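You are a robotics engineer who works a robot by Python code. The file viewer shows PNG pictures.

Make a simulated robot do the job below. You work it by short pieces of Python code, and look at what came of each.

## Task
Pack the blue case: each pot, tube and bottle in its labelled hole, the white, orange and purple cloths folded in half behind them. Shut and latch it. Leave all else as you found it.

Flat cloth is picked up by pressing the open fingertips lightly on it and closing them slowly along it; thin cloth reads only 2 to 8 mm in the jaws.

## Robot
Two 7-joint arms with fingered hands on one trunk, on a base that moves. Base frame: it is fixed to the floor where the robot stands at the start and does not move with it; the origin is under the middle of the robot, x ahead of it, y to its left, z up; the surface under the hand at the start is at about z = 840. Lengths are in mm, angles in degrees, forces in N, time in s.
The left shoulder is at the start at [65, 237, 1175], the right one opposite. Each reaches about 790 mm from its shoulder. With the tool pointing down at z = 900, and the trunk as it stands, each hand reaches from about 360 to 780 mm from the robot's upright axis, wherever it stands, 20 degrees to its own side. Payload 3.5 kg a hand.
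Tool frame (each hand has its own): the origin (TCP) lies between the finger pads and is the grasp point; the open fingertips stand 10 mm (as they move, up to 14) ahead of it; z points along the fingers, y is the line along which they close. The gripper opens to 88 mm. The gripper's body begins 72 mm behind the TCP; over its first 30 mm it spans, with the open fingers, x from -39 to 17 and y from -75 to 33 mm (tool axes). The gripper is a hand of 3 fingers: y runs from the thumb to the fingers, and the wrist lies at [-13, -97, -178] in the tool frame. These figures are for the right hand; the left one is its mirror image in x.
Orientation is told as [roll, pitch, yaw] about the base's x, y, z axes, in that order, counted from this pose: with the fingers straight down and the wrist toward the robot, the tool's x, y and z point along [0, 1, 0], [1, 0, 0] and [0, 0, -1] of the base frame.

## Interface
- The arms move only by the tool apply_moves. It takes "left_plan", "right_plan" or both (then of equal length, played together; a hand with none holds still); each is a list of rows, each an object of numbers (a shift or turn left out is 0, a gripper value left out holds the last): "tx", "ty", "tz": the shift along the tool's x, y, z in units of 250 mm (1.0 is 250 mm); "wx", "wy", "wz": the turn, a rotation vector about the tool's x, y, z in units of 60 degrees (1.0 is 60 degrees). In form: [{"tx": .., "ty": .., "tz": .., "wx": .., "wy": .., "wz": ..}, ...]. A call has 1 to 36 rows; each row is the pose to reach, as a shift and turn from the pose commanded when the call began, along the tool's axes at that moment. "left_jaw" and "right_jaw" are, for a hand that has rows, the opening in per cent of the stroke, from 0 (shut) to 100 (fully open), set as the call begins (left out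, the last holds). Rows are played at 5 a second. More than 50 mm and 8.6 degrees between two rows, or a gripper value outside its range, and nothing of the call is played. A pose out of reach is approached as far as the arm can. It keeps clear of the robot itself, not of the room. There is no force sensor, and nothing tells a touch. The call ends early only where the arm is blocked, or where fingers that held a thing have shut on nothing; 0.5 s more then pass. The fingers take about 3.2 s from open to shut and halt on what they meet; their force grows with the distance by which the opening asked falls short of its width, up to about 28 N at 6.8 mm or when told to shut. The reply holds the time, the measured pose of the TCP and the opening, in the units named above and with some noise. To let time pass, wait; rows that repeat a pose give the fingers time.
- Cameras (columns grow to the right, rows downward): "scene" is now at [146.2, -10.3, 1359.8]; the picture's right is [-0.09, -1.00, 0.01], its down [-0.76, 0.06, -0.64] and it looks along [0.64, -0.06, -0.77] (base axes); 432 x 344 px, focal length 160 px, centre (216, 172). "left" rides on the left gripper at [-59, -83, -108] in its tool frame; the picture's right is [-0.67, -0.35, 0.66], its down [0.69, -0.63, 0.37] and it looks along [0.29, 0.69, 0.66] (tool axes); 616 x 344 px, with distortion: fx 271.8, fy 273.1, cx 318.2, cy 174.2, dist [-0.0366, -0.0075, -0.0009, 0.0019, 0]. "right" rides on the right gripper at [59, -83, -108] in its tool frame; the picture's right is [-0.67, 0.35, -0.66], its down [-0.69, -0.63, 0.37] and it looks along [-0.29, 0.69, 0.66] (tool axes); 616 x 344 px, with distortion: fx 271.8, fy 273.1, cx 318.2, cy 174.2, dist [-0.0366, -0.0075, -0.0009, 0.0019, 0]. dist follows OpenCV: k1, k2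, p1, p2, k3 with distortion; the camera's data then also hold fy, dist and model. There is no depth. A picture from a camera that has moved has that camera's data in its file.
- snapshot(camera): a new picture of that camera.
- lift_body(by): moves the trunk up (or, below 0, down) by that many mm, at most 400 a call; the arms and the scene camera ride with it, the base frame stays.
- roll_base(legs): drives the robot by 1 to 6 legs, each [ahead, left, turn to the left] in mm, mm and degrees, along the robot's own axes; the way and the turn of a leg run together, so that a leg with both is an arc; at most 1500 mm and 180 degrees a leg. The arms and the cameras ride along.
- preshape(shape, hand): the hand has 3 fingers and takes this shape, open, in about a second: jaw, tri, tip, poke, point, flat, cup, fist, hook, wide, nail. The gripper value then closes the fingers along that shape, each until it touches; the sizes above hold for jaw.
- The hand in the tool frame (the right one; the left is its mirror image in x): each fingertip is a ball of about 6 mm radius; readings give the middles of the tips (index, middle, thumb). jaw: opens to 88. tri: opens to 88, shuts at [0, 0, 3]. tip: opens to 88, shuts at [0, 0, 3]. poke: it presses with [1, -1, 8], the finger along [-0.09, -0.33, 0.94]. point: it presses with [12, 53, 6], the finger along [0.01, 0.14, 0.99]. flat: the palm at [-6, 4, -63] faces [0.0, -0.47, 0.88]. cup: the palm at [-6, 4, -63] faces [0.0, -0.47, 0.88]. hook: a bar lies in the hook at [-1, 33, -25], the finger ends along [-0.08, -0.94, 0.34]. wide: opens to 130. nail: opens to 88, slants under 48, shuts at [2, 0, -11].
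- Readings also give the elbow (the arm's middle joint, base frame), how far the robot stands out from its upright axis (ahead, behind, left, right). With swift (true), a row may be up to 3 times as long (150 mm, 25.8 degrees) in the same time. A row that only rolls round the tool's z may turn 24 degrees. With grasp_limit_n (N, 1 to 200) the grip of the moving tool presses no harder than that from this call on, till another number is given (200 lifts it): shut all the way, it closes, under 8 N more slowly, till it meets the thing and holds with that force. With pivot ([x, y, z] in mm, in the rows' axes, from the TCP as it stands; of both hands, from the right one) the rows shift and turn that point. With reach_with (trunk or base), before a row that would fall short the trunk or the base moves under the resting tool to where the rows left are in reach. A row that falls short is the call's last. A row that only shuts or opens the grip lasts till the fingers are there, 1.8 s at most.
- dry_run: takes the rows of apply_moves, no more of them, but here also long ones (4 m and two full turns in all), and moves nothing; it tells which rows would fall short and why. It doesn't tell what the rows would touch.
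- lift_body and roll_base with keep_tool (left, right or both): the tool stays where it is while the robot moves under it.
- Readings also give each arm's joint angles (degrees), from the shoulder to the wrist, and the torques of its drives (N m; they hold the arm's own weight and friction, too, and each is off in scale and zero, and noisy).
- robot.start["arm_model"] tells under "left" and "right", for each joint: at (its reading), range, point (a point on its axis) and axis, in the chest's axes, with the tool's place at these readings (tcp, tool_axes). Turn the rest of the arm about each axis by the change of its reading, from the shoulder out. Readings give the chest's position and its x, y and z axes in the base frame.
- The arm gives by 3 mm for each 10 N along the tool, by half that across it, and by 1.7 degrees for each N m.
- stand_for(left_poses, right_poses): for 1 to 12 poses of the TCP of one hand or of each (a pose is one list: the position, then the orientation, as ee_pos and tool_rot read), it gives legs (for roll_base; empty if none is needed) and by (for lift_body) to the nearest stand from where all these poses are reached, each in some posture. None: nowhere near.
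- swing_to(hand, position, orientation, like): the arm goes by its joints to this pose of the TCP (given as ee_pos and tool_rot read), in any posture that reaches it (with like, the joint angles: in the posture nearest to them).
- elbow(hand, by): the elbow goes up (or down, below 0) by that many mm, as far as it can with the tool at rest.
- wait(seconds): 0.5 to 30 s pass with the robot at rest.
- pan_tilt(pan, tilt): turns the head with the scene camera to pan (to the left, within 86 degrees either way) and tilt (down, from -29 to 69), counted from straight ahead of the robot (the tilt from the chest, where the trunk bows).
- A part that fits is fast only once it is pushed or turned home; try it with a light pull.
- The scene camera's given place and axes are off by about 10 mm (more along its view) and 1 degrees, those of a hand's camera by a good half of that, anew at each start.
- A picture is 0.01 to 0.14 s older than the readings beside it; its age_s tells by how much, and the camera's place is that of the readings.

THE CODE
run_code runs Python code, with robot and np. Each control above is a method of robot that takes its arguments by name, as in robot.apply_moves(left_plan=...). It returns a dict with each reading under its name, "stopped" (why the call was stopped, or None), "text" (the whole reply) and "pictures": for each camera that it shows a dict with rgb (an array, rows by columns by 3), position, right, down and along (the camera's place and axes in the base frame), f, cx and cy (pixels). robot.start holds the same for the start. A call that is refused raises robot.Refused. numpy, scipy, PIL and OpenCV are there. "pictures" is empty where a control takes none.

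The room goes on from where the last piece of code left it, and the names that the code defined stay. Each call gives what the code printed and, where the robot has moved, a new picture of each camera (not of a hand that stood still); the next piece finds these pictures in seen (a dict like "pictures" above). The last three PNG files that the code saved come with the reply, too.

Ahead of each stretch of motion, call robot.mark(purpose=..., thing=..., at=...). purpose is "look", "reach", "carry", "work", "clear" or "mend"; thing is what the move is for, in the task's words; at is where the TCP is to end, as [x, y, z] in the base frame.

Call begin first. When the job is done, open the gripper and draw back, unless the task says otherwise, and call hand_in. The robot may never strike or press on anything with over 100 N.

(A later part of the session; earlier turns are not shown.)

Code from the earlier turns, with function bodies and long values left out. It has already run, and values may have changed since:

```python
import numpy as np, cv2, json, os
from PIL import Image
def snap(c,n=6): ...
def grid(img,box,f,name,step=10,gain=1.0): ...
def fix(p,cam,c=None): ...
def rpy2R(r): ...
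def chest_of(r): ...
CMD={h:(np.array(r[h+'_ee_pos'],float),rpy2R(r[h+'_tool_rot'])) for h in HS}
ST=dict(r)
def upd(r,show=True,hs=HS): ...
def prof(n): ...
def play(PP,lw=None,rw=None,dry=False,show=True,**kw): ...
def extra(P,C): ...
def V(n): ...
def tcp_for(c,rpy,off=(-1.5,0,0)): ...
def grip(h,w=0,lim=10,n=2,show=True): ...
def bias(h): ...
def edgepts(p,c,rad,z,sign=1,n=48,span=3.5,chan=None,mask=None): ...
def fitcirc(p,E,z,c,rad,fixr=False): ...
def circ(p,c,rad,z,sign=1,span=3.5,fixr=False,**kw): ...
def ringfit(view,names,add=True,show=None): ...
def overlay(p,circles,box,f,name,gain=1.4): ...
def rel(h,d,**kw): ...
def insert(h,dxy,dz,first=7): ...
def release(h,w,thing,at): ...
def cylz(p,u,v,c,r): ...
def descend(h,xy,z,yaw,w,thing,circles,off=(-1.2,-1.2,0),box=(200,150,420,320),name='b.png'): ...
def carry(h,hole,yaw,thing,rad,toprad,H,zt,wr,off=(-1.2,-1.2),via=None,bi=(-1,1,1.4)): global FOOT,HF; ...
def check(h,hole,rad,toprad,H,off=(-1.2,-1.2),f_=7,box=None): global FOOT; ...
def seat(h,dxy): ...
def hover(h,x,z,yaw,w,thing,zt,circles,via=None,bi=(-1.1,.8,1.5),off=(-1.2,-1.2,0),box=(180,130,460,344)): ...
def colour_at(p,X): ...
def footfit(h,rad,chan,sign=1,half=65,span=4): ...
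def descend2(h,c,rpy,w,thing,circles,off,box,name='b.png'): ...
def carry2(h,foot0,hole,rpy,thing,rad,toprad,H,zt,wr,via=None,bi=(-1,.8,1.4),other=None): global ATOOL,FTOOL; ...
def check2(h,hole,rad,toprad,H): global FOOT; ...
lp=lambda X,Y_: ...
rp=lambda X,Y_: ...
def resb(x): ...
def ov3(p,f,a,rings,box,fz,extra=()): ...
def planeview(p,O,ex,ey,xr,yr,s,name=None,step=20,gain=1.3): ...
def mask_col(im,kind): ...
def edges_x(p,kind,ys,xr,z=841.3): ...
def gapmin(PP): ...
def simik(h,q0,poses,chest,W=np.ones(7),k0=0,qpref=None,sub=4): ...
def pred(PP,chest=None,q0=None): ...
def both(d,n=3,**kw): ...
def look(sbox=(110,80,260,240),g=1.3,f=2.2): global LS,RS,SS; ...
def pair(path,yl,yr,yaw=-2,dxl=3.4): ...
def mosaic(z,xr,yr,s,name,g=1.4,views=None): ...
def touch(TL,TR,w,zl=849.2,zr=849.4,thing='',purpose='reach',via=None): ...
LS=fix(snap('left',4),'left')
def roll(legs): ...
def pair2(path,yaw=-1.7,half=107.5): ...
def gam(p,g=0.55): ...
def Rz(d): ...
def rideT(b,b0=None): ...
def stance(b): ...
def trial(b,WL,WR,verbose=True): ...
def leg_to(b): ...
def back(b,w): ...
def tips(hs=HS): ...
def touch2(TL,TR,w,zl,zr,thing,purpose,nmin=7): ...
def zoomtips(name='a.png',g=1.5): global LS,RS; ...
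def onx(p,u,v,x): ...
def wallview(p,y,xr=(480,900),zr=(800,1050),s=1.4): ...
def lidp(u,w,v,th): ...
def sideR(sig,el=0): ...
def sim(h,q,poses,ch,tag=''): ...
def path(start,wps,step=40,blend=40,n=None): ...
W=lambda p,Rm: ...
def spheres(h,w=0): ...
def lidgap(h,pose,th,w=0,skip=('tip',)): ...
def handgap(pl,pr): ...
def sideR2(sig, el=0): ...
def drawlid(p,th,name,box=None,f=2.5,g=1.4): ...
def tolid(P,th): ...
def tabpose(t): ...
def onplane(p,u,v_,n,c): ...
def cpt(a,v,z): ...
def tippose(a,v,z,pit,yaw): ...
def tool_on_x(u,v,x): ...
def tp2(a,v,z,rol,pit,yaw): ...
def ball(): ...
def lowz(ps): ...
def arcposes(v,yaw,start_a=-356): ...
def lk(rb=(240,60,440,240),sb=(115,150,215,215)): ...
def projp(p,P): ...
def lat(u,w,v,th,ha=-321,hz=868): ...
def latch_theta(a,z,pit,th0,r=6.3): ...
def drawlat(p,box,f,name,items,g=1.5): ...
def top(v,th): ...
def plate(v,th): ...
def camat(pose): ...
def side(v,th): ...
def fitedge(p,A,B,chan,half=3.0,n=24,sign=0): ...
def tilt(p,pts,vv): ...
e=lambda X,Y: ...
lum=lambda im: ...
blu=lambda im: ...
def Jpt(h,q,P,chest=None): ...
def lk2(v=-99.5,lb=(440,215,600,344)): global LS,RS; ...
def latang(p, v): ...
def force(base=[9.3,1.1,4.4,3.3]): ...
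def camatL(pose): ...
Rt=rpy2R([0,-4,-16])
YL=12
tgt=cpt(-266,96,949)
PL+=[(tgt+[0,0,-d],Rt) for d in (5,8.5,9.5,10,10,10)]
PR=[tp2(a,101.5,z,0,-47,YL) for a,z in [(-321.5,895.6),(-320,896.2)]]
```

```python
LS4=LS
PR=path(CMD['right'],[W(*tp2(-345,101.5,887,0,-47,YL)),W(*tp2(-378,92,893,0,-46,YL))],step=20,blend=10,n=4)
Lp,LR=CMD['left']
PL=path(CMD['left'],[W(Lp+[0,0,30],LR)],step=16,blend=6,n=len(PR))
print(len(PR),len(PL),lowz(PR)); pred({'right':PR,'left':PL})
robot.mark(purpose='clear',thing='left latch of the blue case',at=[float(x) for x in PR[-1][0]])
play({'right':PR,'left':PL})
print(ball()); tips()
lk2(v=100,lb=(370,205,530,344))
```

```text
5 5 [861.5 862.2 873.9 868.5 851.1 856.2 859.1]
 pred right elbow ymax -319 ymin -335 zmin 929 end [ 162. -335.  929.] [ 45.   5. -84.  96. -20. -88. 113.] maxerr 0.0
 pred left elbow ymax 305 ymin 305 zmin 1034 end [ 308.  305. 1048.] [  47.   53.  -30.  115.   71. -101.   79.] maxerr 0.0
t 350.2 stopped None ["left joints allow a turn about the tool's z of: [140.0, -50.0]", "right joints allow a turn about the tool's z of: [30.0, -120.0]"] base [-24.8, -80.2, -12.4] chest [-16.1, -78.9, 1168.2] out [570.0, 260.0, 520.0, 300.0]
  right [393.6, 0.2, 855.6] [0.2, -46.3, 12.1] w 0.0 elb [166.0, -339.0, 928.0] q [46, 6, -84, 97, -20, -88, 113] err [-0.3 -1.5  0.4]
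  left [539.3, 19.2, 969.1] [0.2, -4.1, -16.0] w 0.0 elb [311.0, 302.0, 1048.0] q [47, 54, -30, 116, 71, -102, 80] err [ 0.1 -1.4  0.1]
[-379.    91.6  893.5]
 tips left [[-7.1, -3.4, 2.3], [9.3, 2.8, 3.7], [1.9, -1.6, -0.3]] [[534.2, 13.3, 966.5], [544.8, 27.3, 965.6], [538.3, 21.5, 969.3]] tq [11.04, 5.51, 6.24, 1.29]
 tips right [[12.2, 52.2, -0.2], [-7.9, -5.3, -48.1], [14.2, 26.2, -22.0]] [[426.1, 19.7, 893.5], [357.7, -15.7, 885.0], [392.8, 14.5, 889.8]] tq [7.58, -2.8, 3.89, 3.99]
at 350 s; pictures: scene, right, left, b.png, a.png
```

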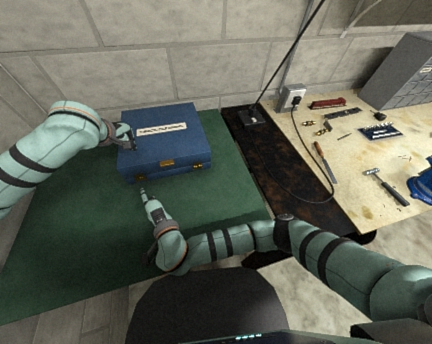

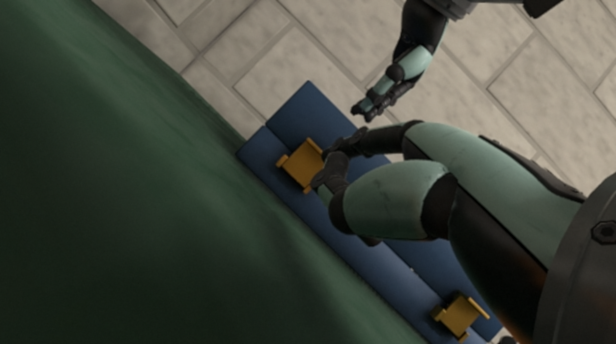

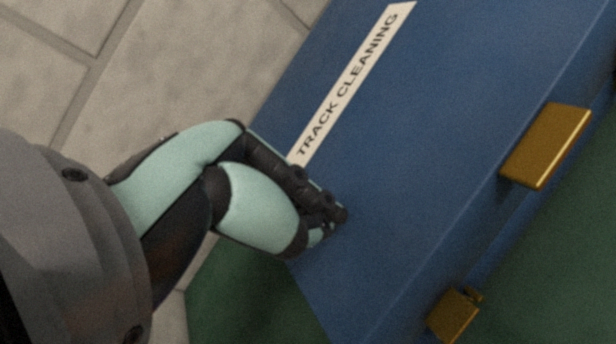

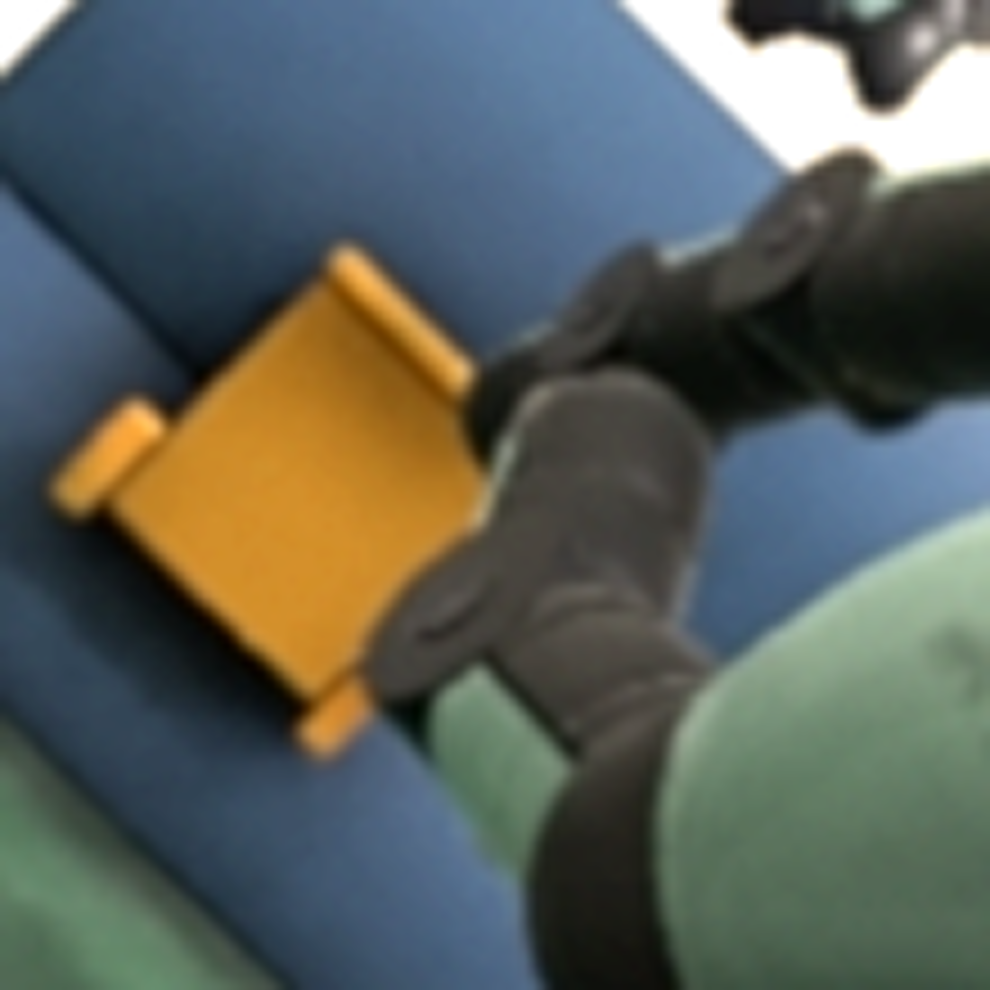

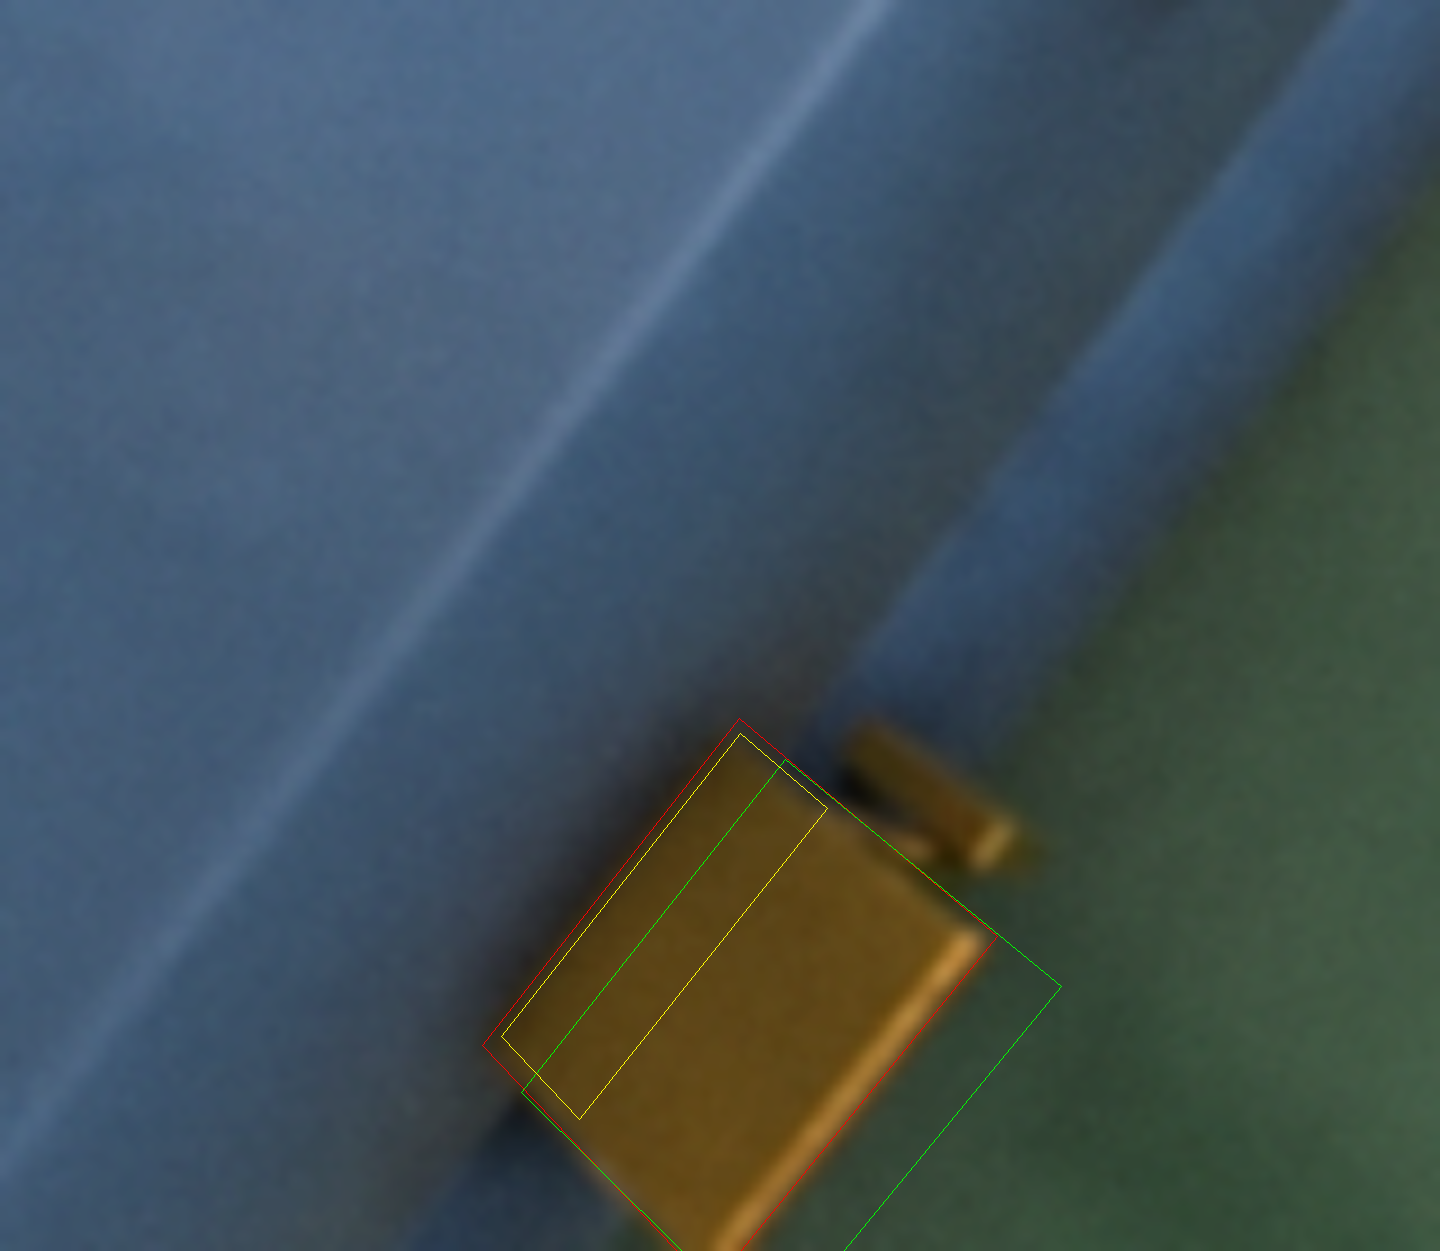

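```python
RS=fix(snap('right',24),'right'); RS7=RS
drawlat(RS,(420,280,510,344),16,'a.png',[],2.4)
grid(RS['rgb'],(420,280,510,344),16,'a.png',10,2.4)
print(projp(RS,lat(0,1.5,-85,0)),projp(RS,lat(25,1.5,-85,0)),projp(RS,lat(25,1.5,-85,8)),projp(RS,lat(0,1.5,-114,0)),projp(RS,lat(25,1.5,-114,0)))
```

```text
[440.3 316.5] [458.8 296.4] [460.7 298.4] [461.1 336.5] [479.3 316.6]
at 350 s; pictures: a.png
```

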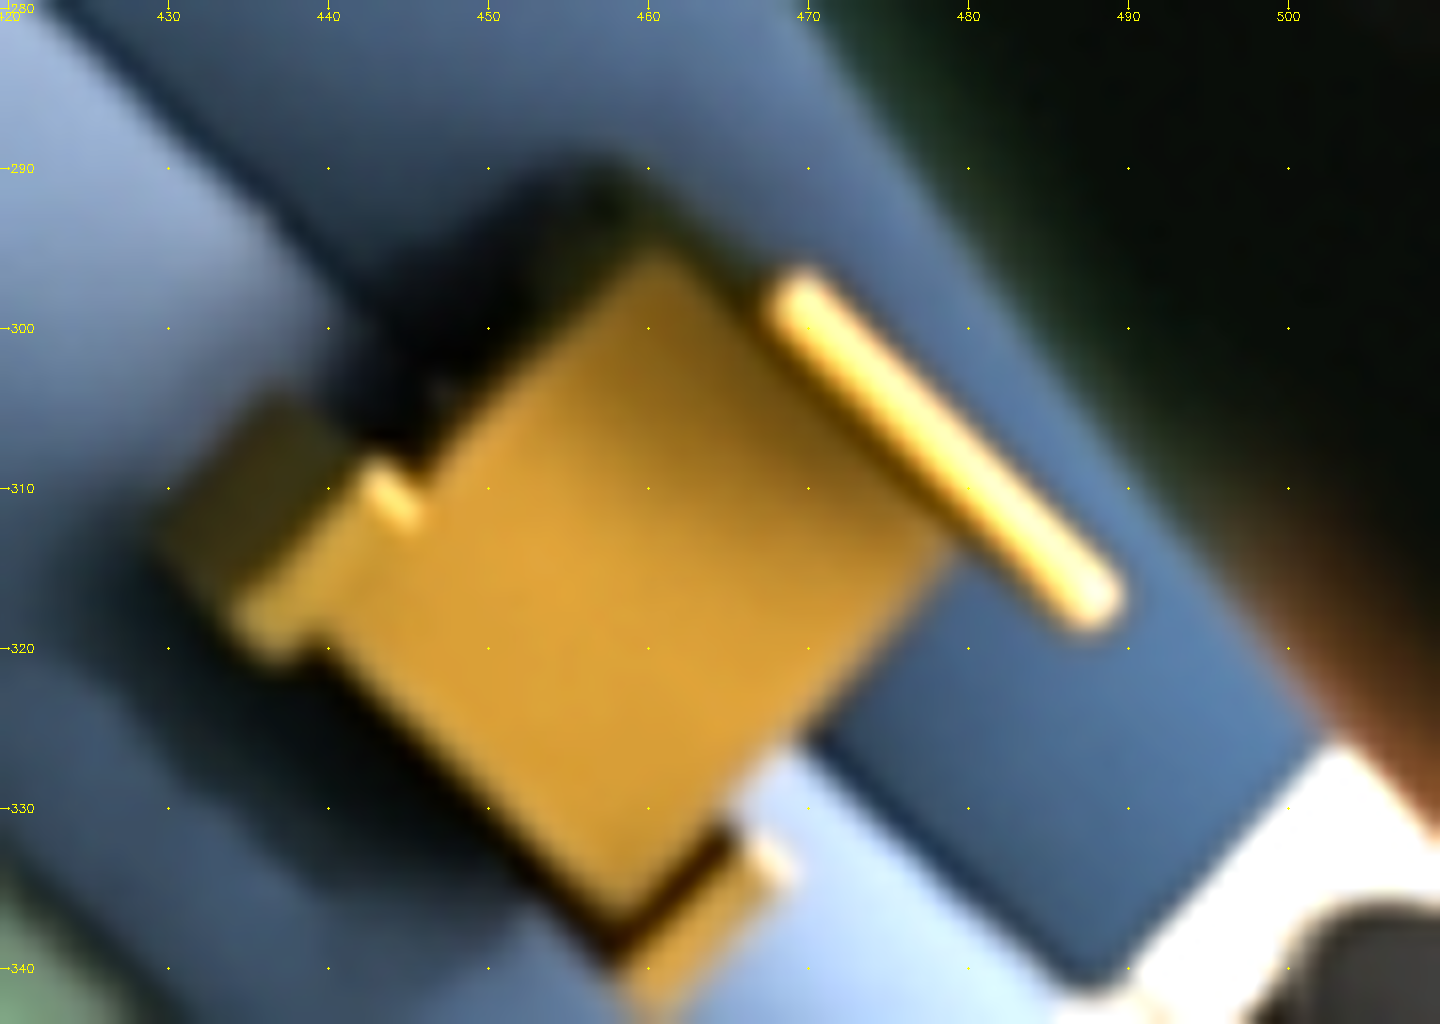

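```python
E1=fitedge(RS,(447.5,307.5),(458,296.7),lum,half=2.2); print('R plate left edge',tilt(RS,E1,-85))
E2=fitedge(RS,(471,323.5),(477.5,316),lambda im:im[...,0]-im[...,2],half=2.2); print('R plate right edge',tilt(RS,E2,-114))
E3=fitedge(RS,(491,339),(500,328),lum,half=2.2); print('lid corner',tilt(RS,E3,-150))
Lp,LR=CMD['left']
tl=W(np.array([555,0,1075.]),rpy2R([0,-18,-18])); 
tr=tp2(-415,-70,965,0,-25,22)
PL=path(CMD['left'],[tl],step=34,blend=20,n=10)
PR=path(CMD['right'],[W(*tp2(-400,50,915,0,-42,14)),W(*tr)],step=34,blend=30,n=len(PL))
print(len(PL),len(PR),lowz(PR),tr[0]); pred({'left':PL,'right':PR}); print([handgap(a,b) for a,b in zip(PL,PR)])
q=camat(PR[-1]); print(projp(q,lat(0,0,100,0)),projp(q,lat(28,0,100,0)),projp(q,lat(14,0,-100,0)))
print('left cam',projp(camatL(PL[-1]),lat(28,0,100,0)),projp(camatL(PL[-1]),lat(28,0,-100,0)))
play({'left':PL,'right':PR},dry=True)
```

```text
R plate left edge tilt 4.0 deg; a at z=880: -321.5; z 878..892 rms 0.11
R plate right edge tilt -1.1 deg; a at z=880: -320.9; z 883..892 rms 0.08
lid corner tilt 0.2 deg; a at z=880: -311.5; z 886..900 rms 0.04
10 10 [870.8 872.1 882.8 877.8 863.8 869.4 870.4] [ 345.5 -168.8  942.7]
 pred left elbow ymax 306 ymin 298 zmin 1049 end [ 331.  298. 1079.] [  54.   55.  -25.  120.   70. -102.   80.] maxerr 0.0
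 pred right elbow ymax -345 ymin -522 zmin 928 end [ 152. -522. 1018.] [ 50.  45. -66. 141.  29. -88.  92.] maxerr 0.0
['131 cam/knuckle', '134 cam/knuckle', '139 cam/knuckle', '144 cam/knuckle', '149 cam/knuckle', '156 cam/knuckle', '165 cam/knuckle', '176 cam/knuckle', '184 cam/knuckle', '188 cam/knuckle']
[202.   91.7] [216.6  74.6] [312.1 223.1]
left cam [535.3 414.6] [698.6 174.4]
['every row is in reach']
at 350 s; pictures: scene
```

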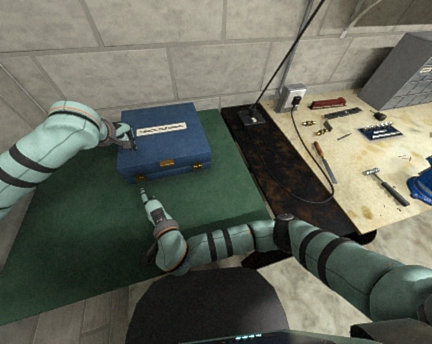

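```python
tl=W(np.array([540,10,1070.]),rpy2R([0,-5,-16]))
tr=tp2(-405,-55,965,0,-28,19)
PL=path(CMD['left'],[tl],step=34,blend=20,n=10)
PR=path(CMD['right'],[W(*tp2(-398,50,915,0,-42,14)),W(*tr)],step=34,blend=30,n=len(PL))
o=pred({'left':PL,'right':PR}); print(len(PL),len(PR),[handgap(a,b) for a,b in zip(PL,PR)][::3])
E=simik('left',ST['left_joint angles'],PL,chest_of(ST)); ym=max(x[1][1] for x in E); print(ym)
assert ym<315 and len(PL)==len(PR)
robot.mark(purpose='clear',thing='blue case',at=[float(x) for x in PR[-1][0]])
play({'right':PR,'left':PL},lw=88)
r=robot.preshape(shape='jaw',hand='right'); upd(r,True,('right',))
RS=fix(snap('right',20),'right'); LS=fix(snap('left',12),'left'); SS=fix(snap('scene',8),'scene')
c=projp(RS,lat(14,0,100,0)).astype(int); print(c)
grid(RS['rgb'],(c[0]-40,c[1]-35,c[0]+40,c[1]+35),14,'a.png',10,2.4)
Image.fromarray(np.vstack([cv2.resize(np.clip(P['rgb']*1.6,0,255).astype(np.uint8),None,fx=2,fy=2,interpolation=cv2.INTER_CUBIC) for P in (LS,RS)])).save('b.png')
grid(SS['rgb'],(0,0,432,344),3,'c.png',1000,1.2)
```

```text
pred left elbow ymax 306 ymin 294 zmin 1050 end [ 343.  294. 1108.] [  61.   57.  -29.  115.   89. -114.   87.] maxerr 0.0
 pred right elbow ymax -344 ymin -497 zmin 928 end [ 156. -497.  993.] [ 48.  38. -66. 138.  23. -92.  93.] maxerr 0.0
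10 10 ['132 cam/knuckle', '149 cam/knuckle', '171 cam/knuckle', '191 cam/knuckle']
305.637254982405
t 352.7 stopped None ["left joints allow a turn about the tool's z of: [120.0, -60.0]", "right joints allow a turn about the tool's z of: [60.0, -150.0]"] base [-24.8, -80.2, -12.4] chest [-16.1, -79.8, 1168.7] out [600.0, 260.0, 520.0, 430.0]
  right [355.0, -153.2, 940.5] [0.2, -28.2, 19.0] w 0.0 elb [158.0, -499.0, 994.0] q [49, 38, -67, 138, 23, -92, 94] err [-0.7 -1.6  0.3]
  left [540.0, 8.0, 1069.9] [0.1, -5.0, -16.0] w 87.0 elb [342.0, 291.0, 1111.0] q [61, 57, -29, 116, 88, -113, 87] err [ 0.  -2.  -0.1]
t 353.6 stopped None [] base [-24.8, -80.3, -12.4] chest [-16.1, -79.8, 1168.7] out [600.0, 260.0, 520.0, 430.0]
  right [354.9, -153.1, 940.1] [0.2, -28.2, 19.0] w 82.4 elb [157.0, -499.0, 994.0] q [49, 38, -67, 138, 23, -92, 94] err [-0.8 -1.5 -0.1]
[197  91]
at 354 s; pictures: scene, right, left, a.png, b.png, c.png
```

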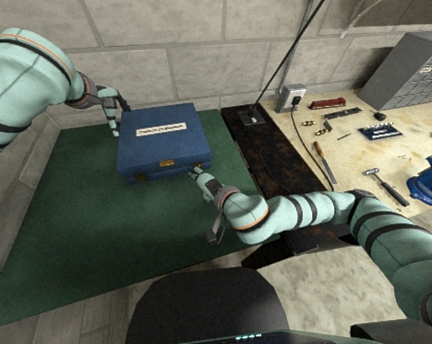

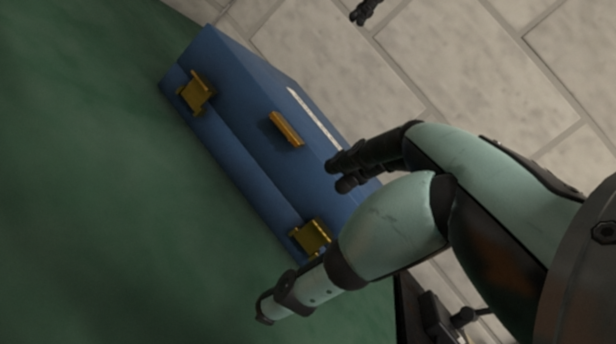

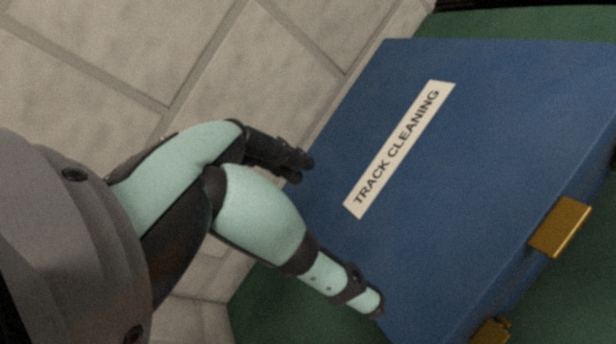

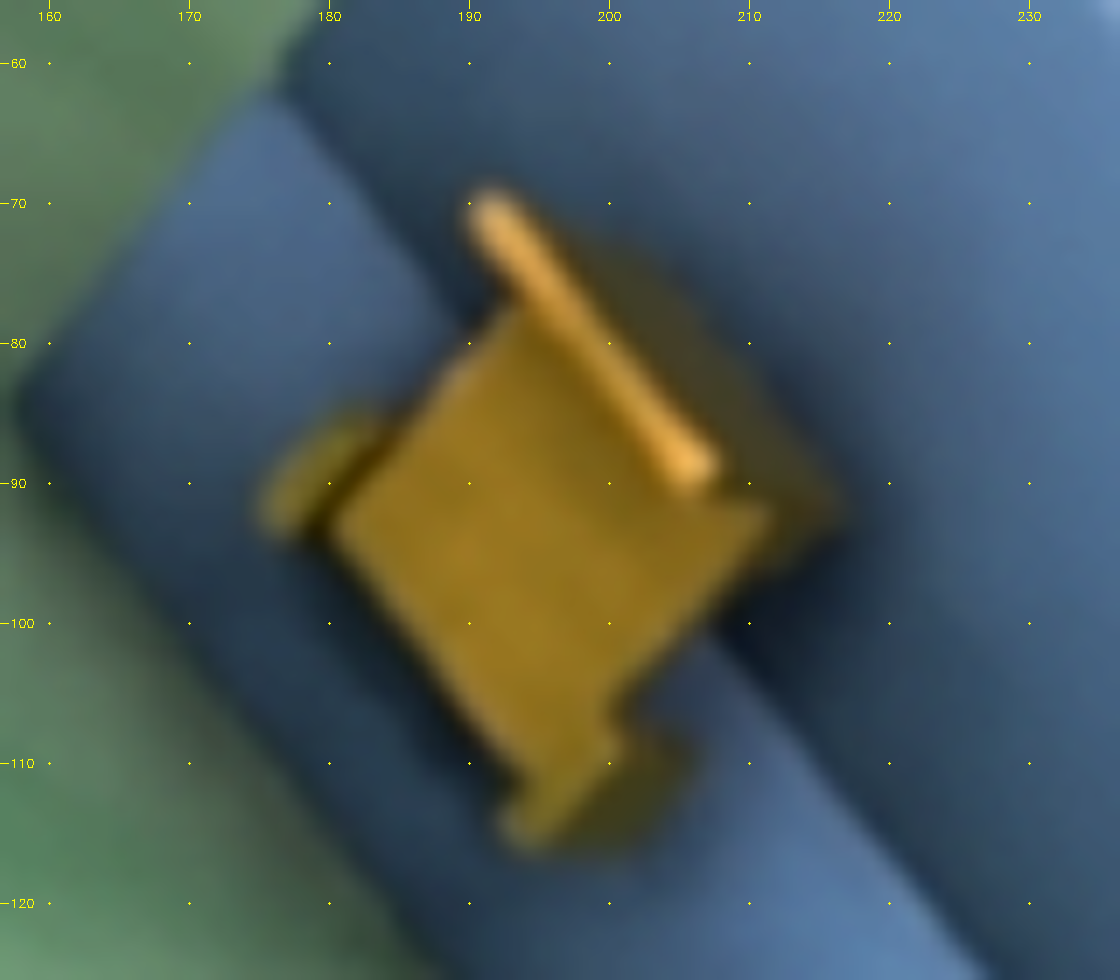

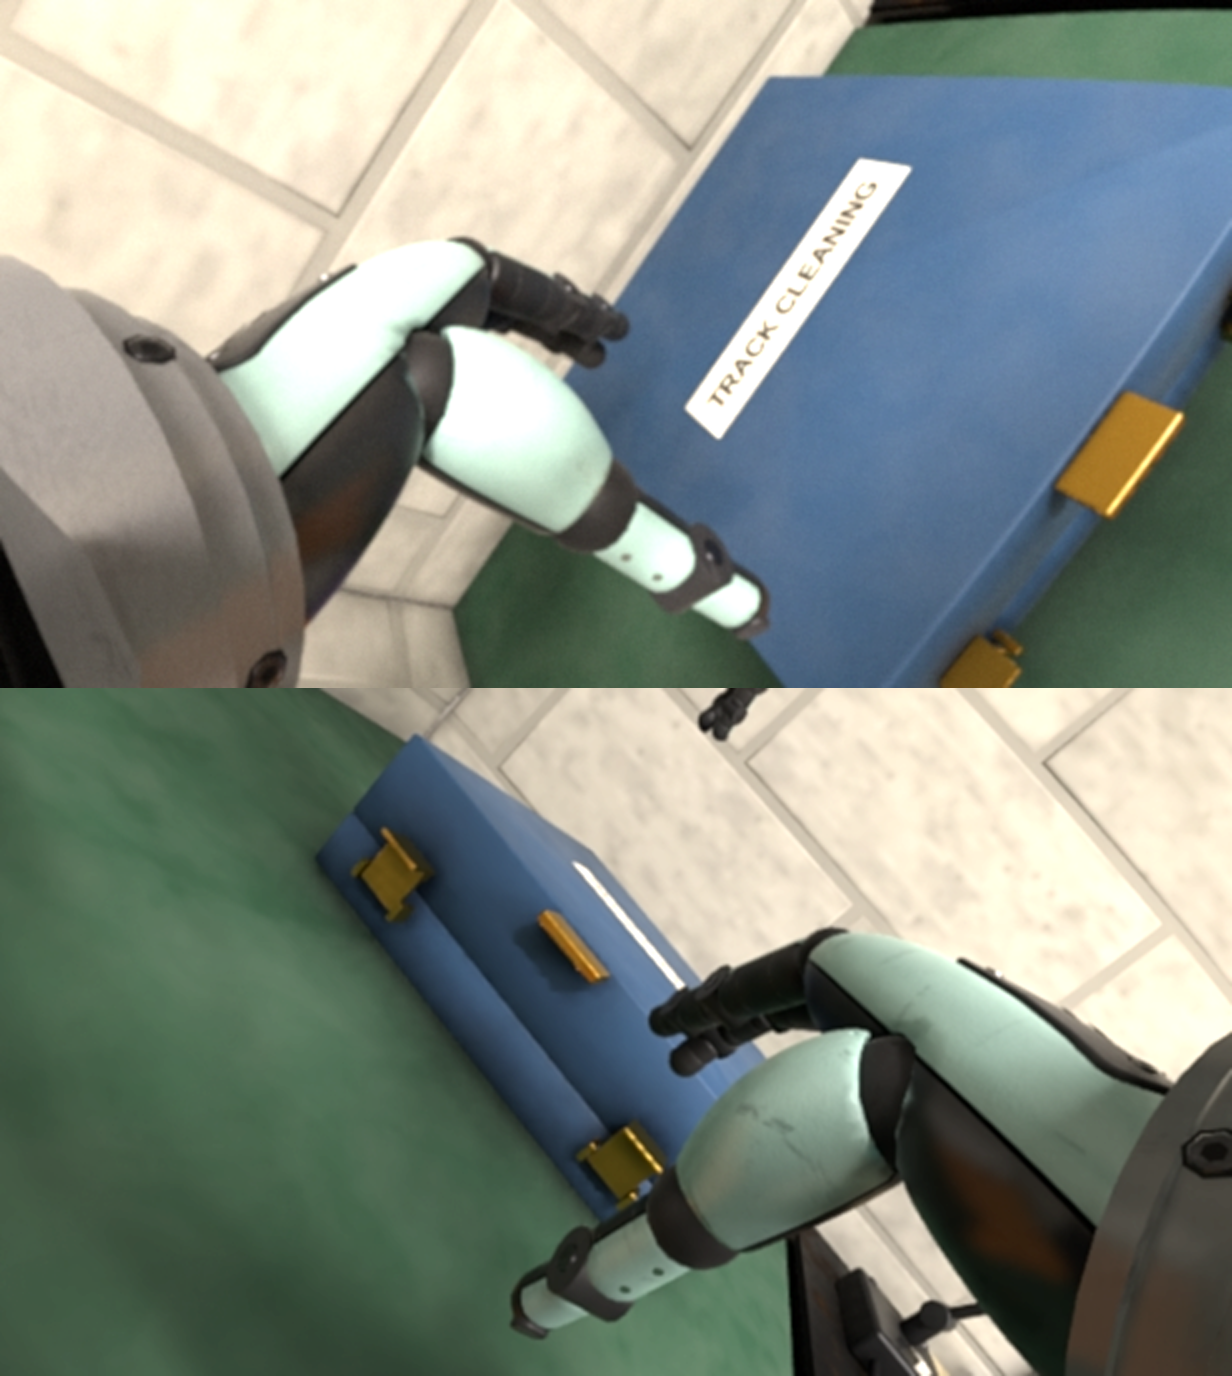

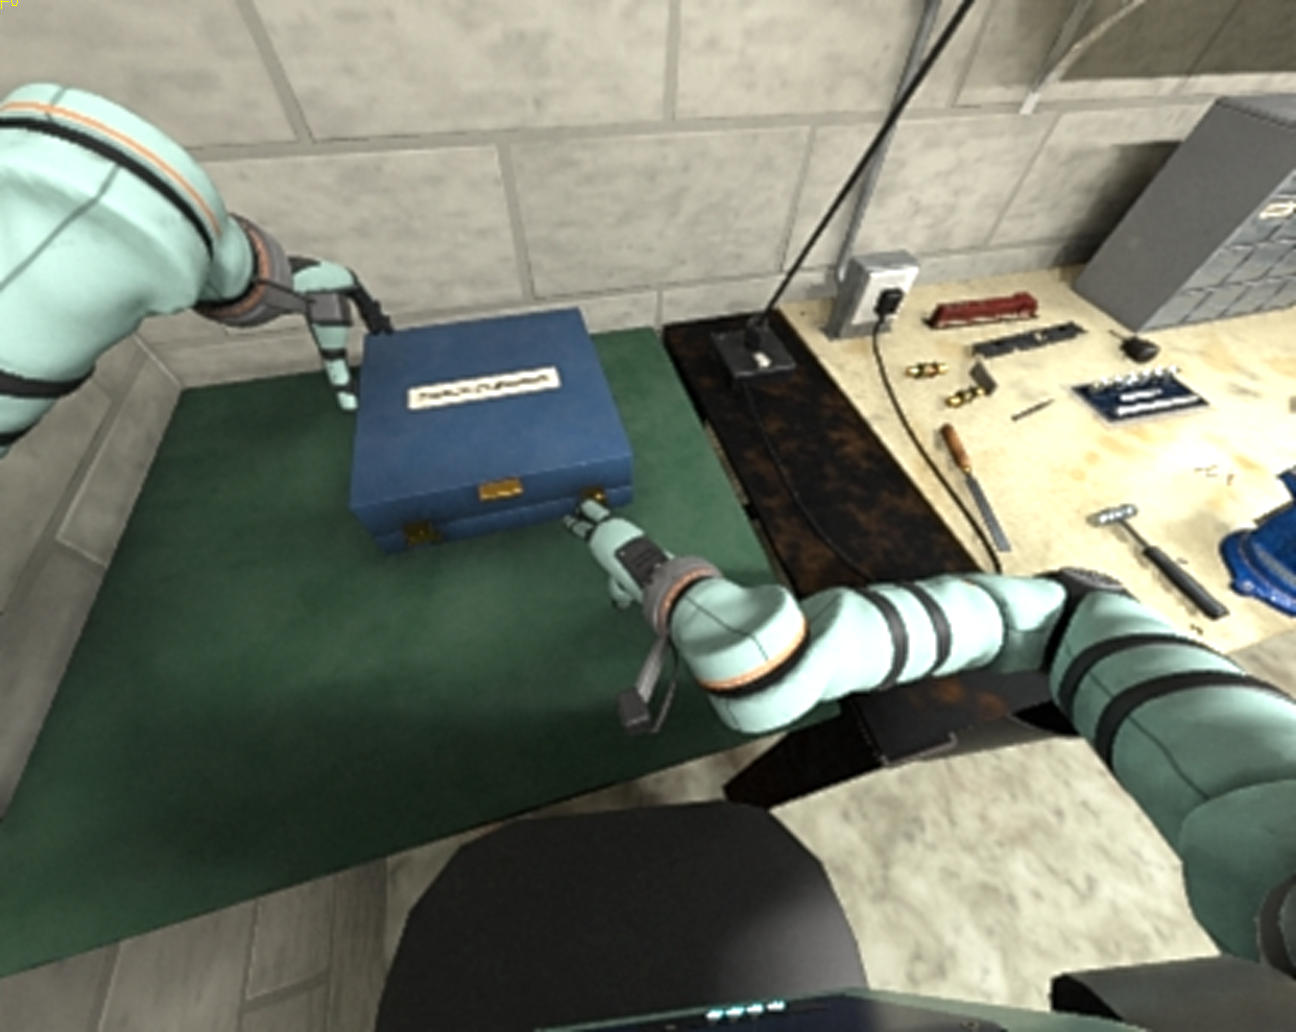

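```python
rb=lambda im:im[...,0]-im[...,2]
E1=fitedge(RS,(202,103.7),(207,98.3),lum,half=2.2); print('L plate right edge',tilt(RS,E1,86.5))
E2=fitedge(RS,(182,90),(192,79),lum,half=2.2); print('L plate left edge',tilt(RS,E2,115.5))
E3=fitedge(RS,(160,80.5),(173,64.5),blu,half=2.5); print('case corner',tilt(RS,E3,150))
s0=robot.start['pictures']['scene']['rgb']
Image.fromarray(cv2.resize(np.array(s0),None,fx=3,fy=3,interpolation=cv2.INTER_CUBIC)).save('a.png')
```

```text
L plate right edge tilt -6.2 deg; a at z=880: -320.8; z 878..886 rms 0.20
L plate left edge tilt 4.3 deg; a at z=880: -320.3; z 868..886 rms 0.22
case corner tilt 0.5 deg; a at z=880: -314.4; z 851..876 rms 0.37
at 354 s; pictures: a.png
```

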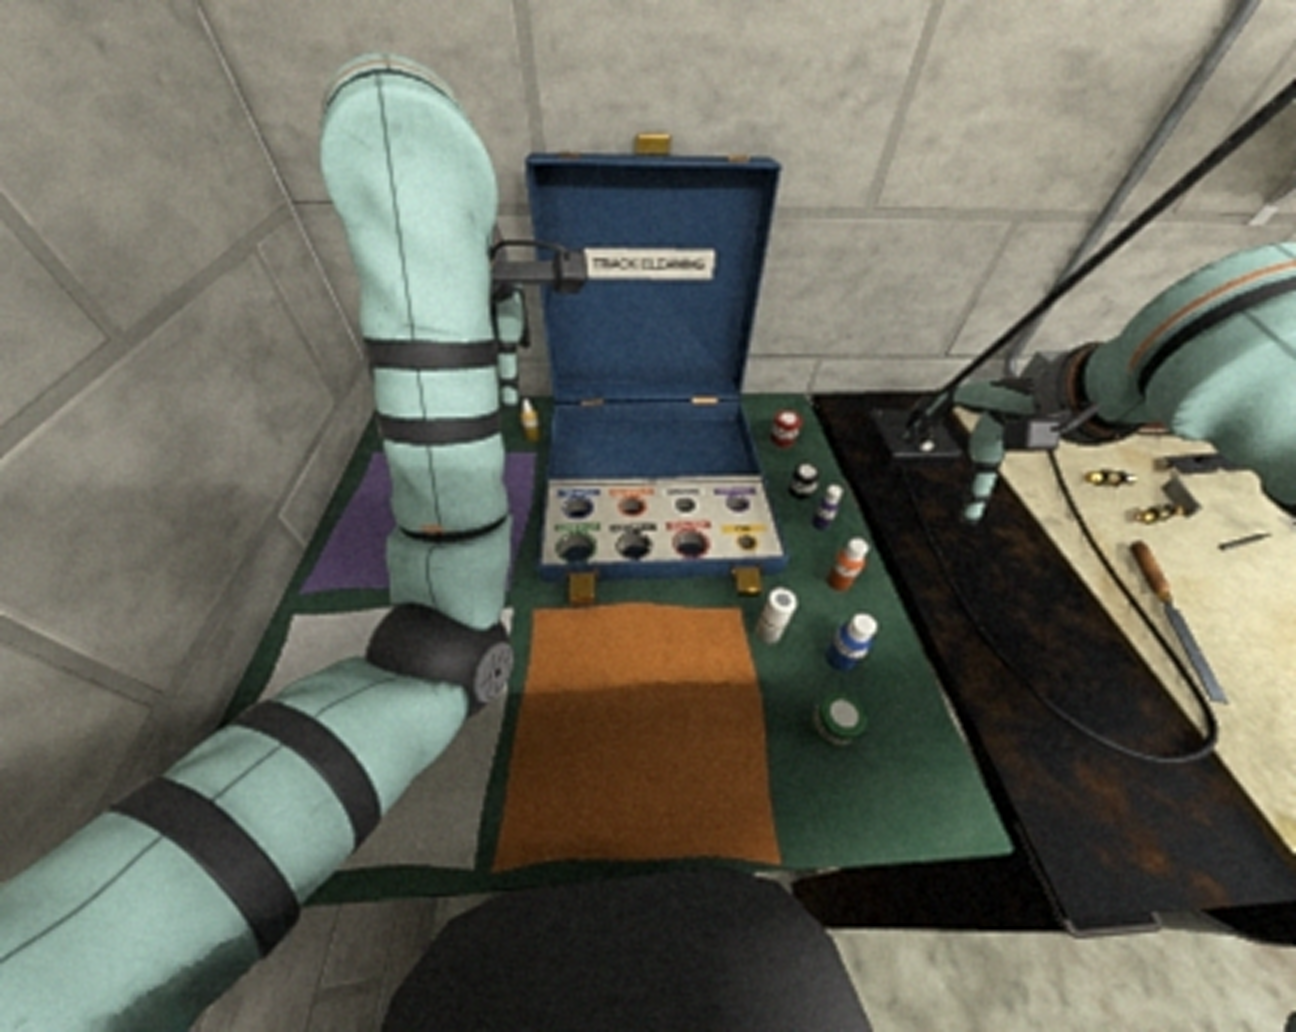

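Request:
hand_in()

```text
Handed in.
```

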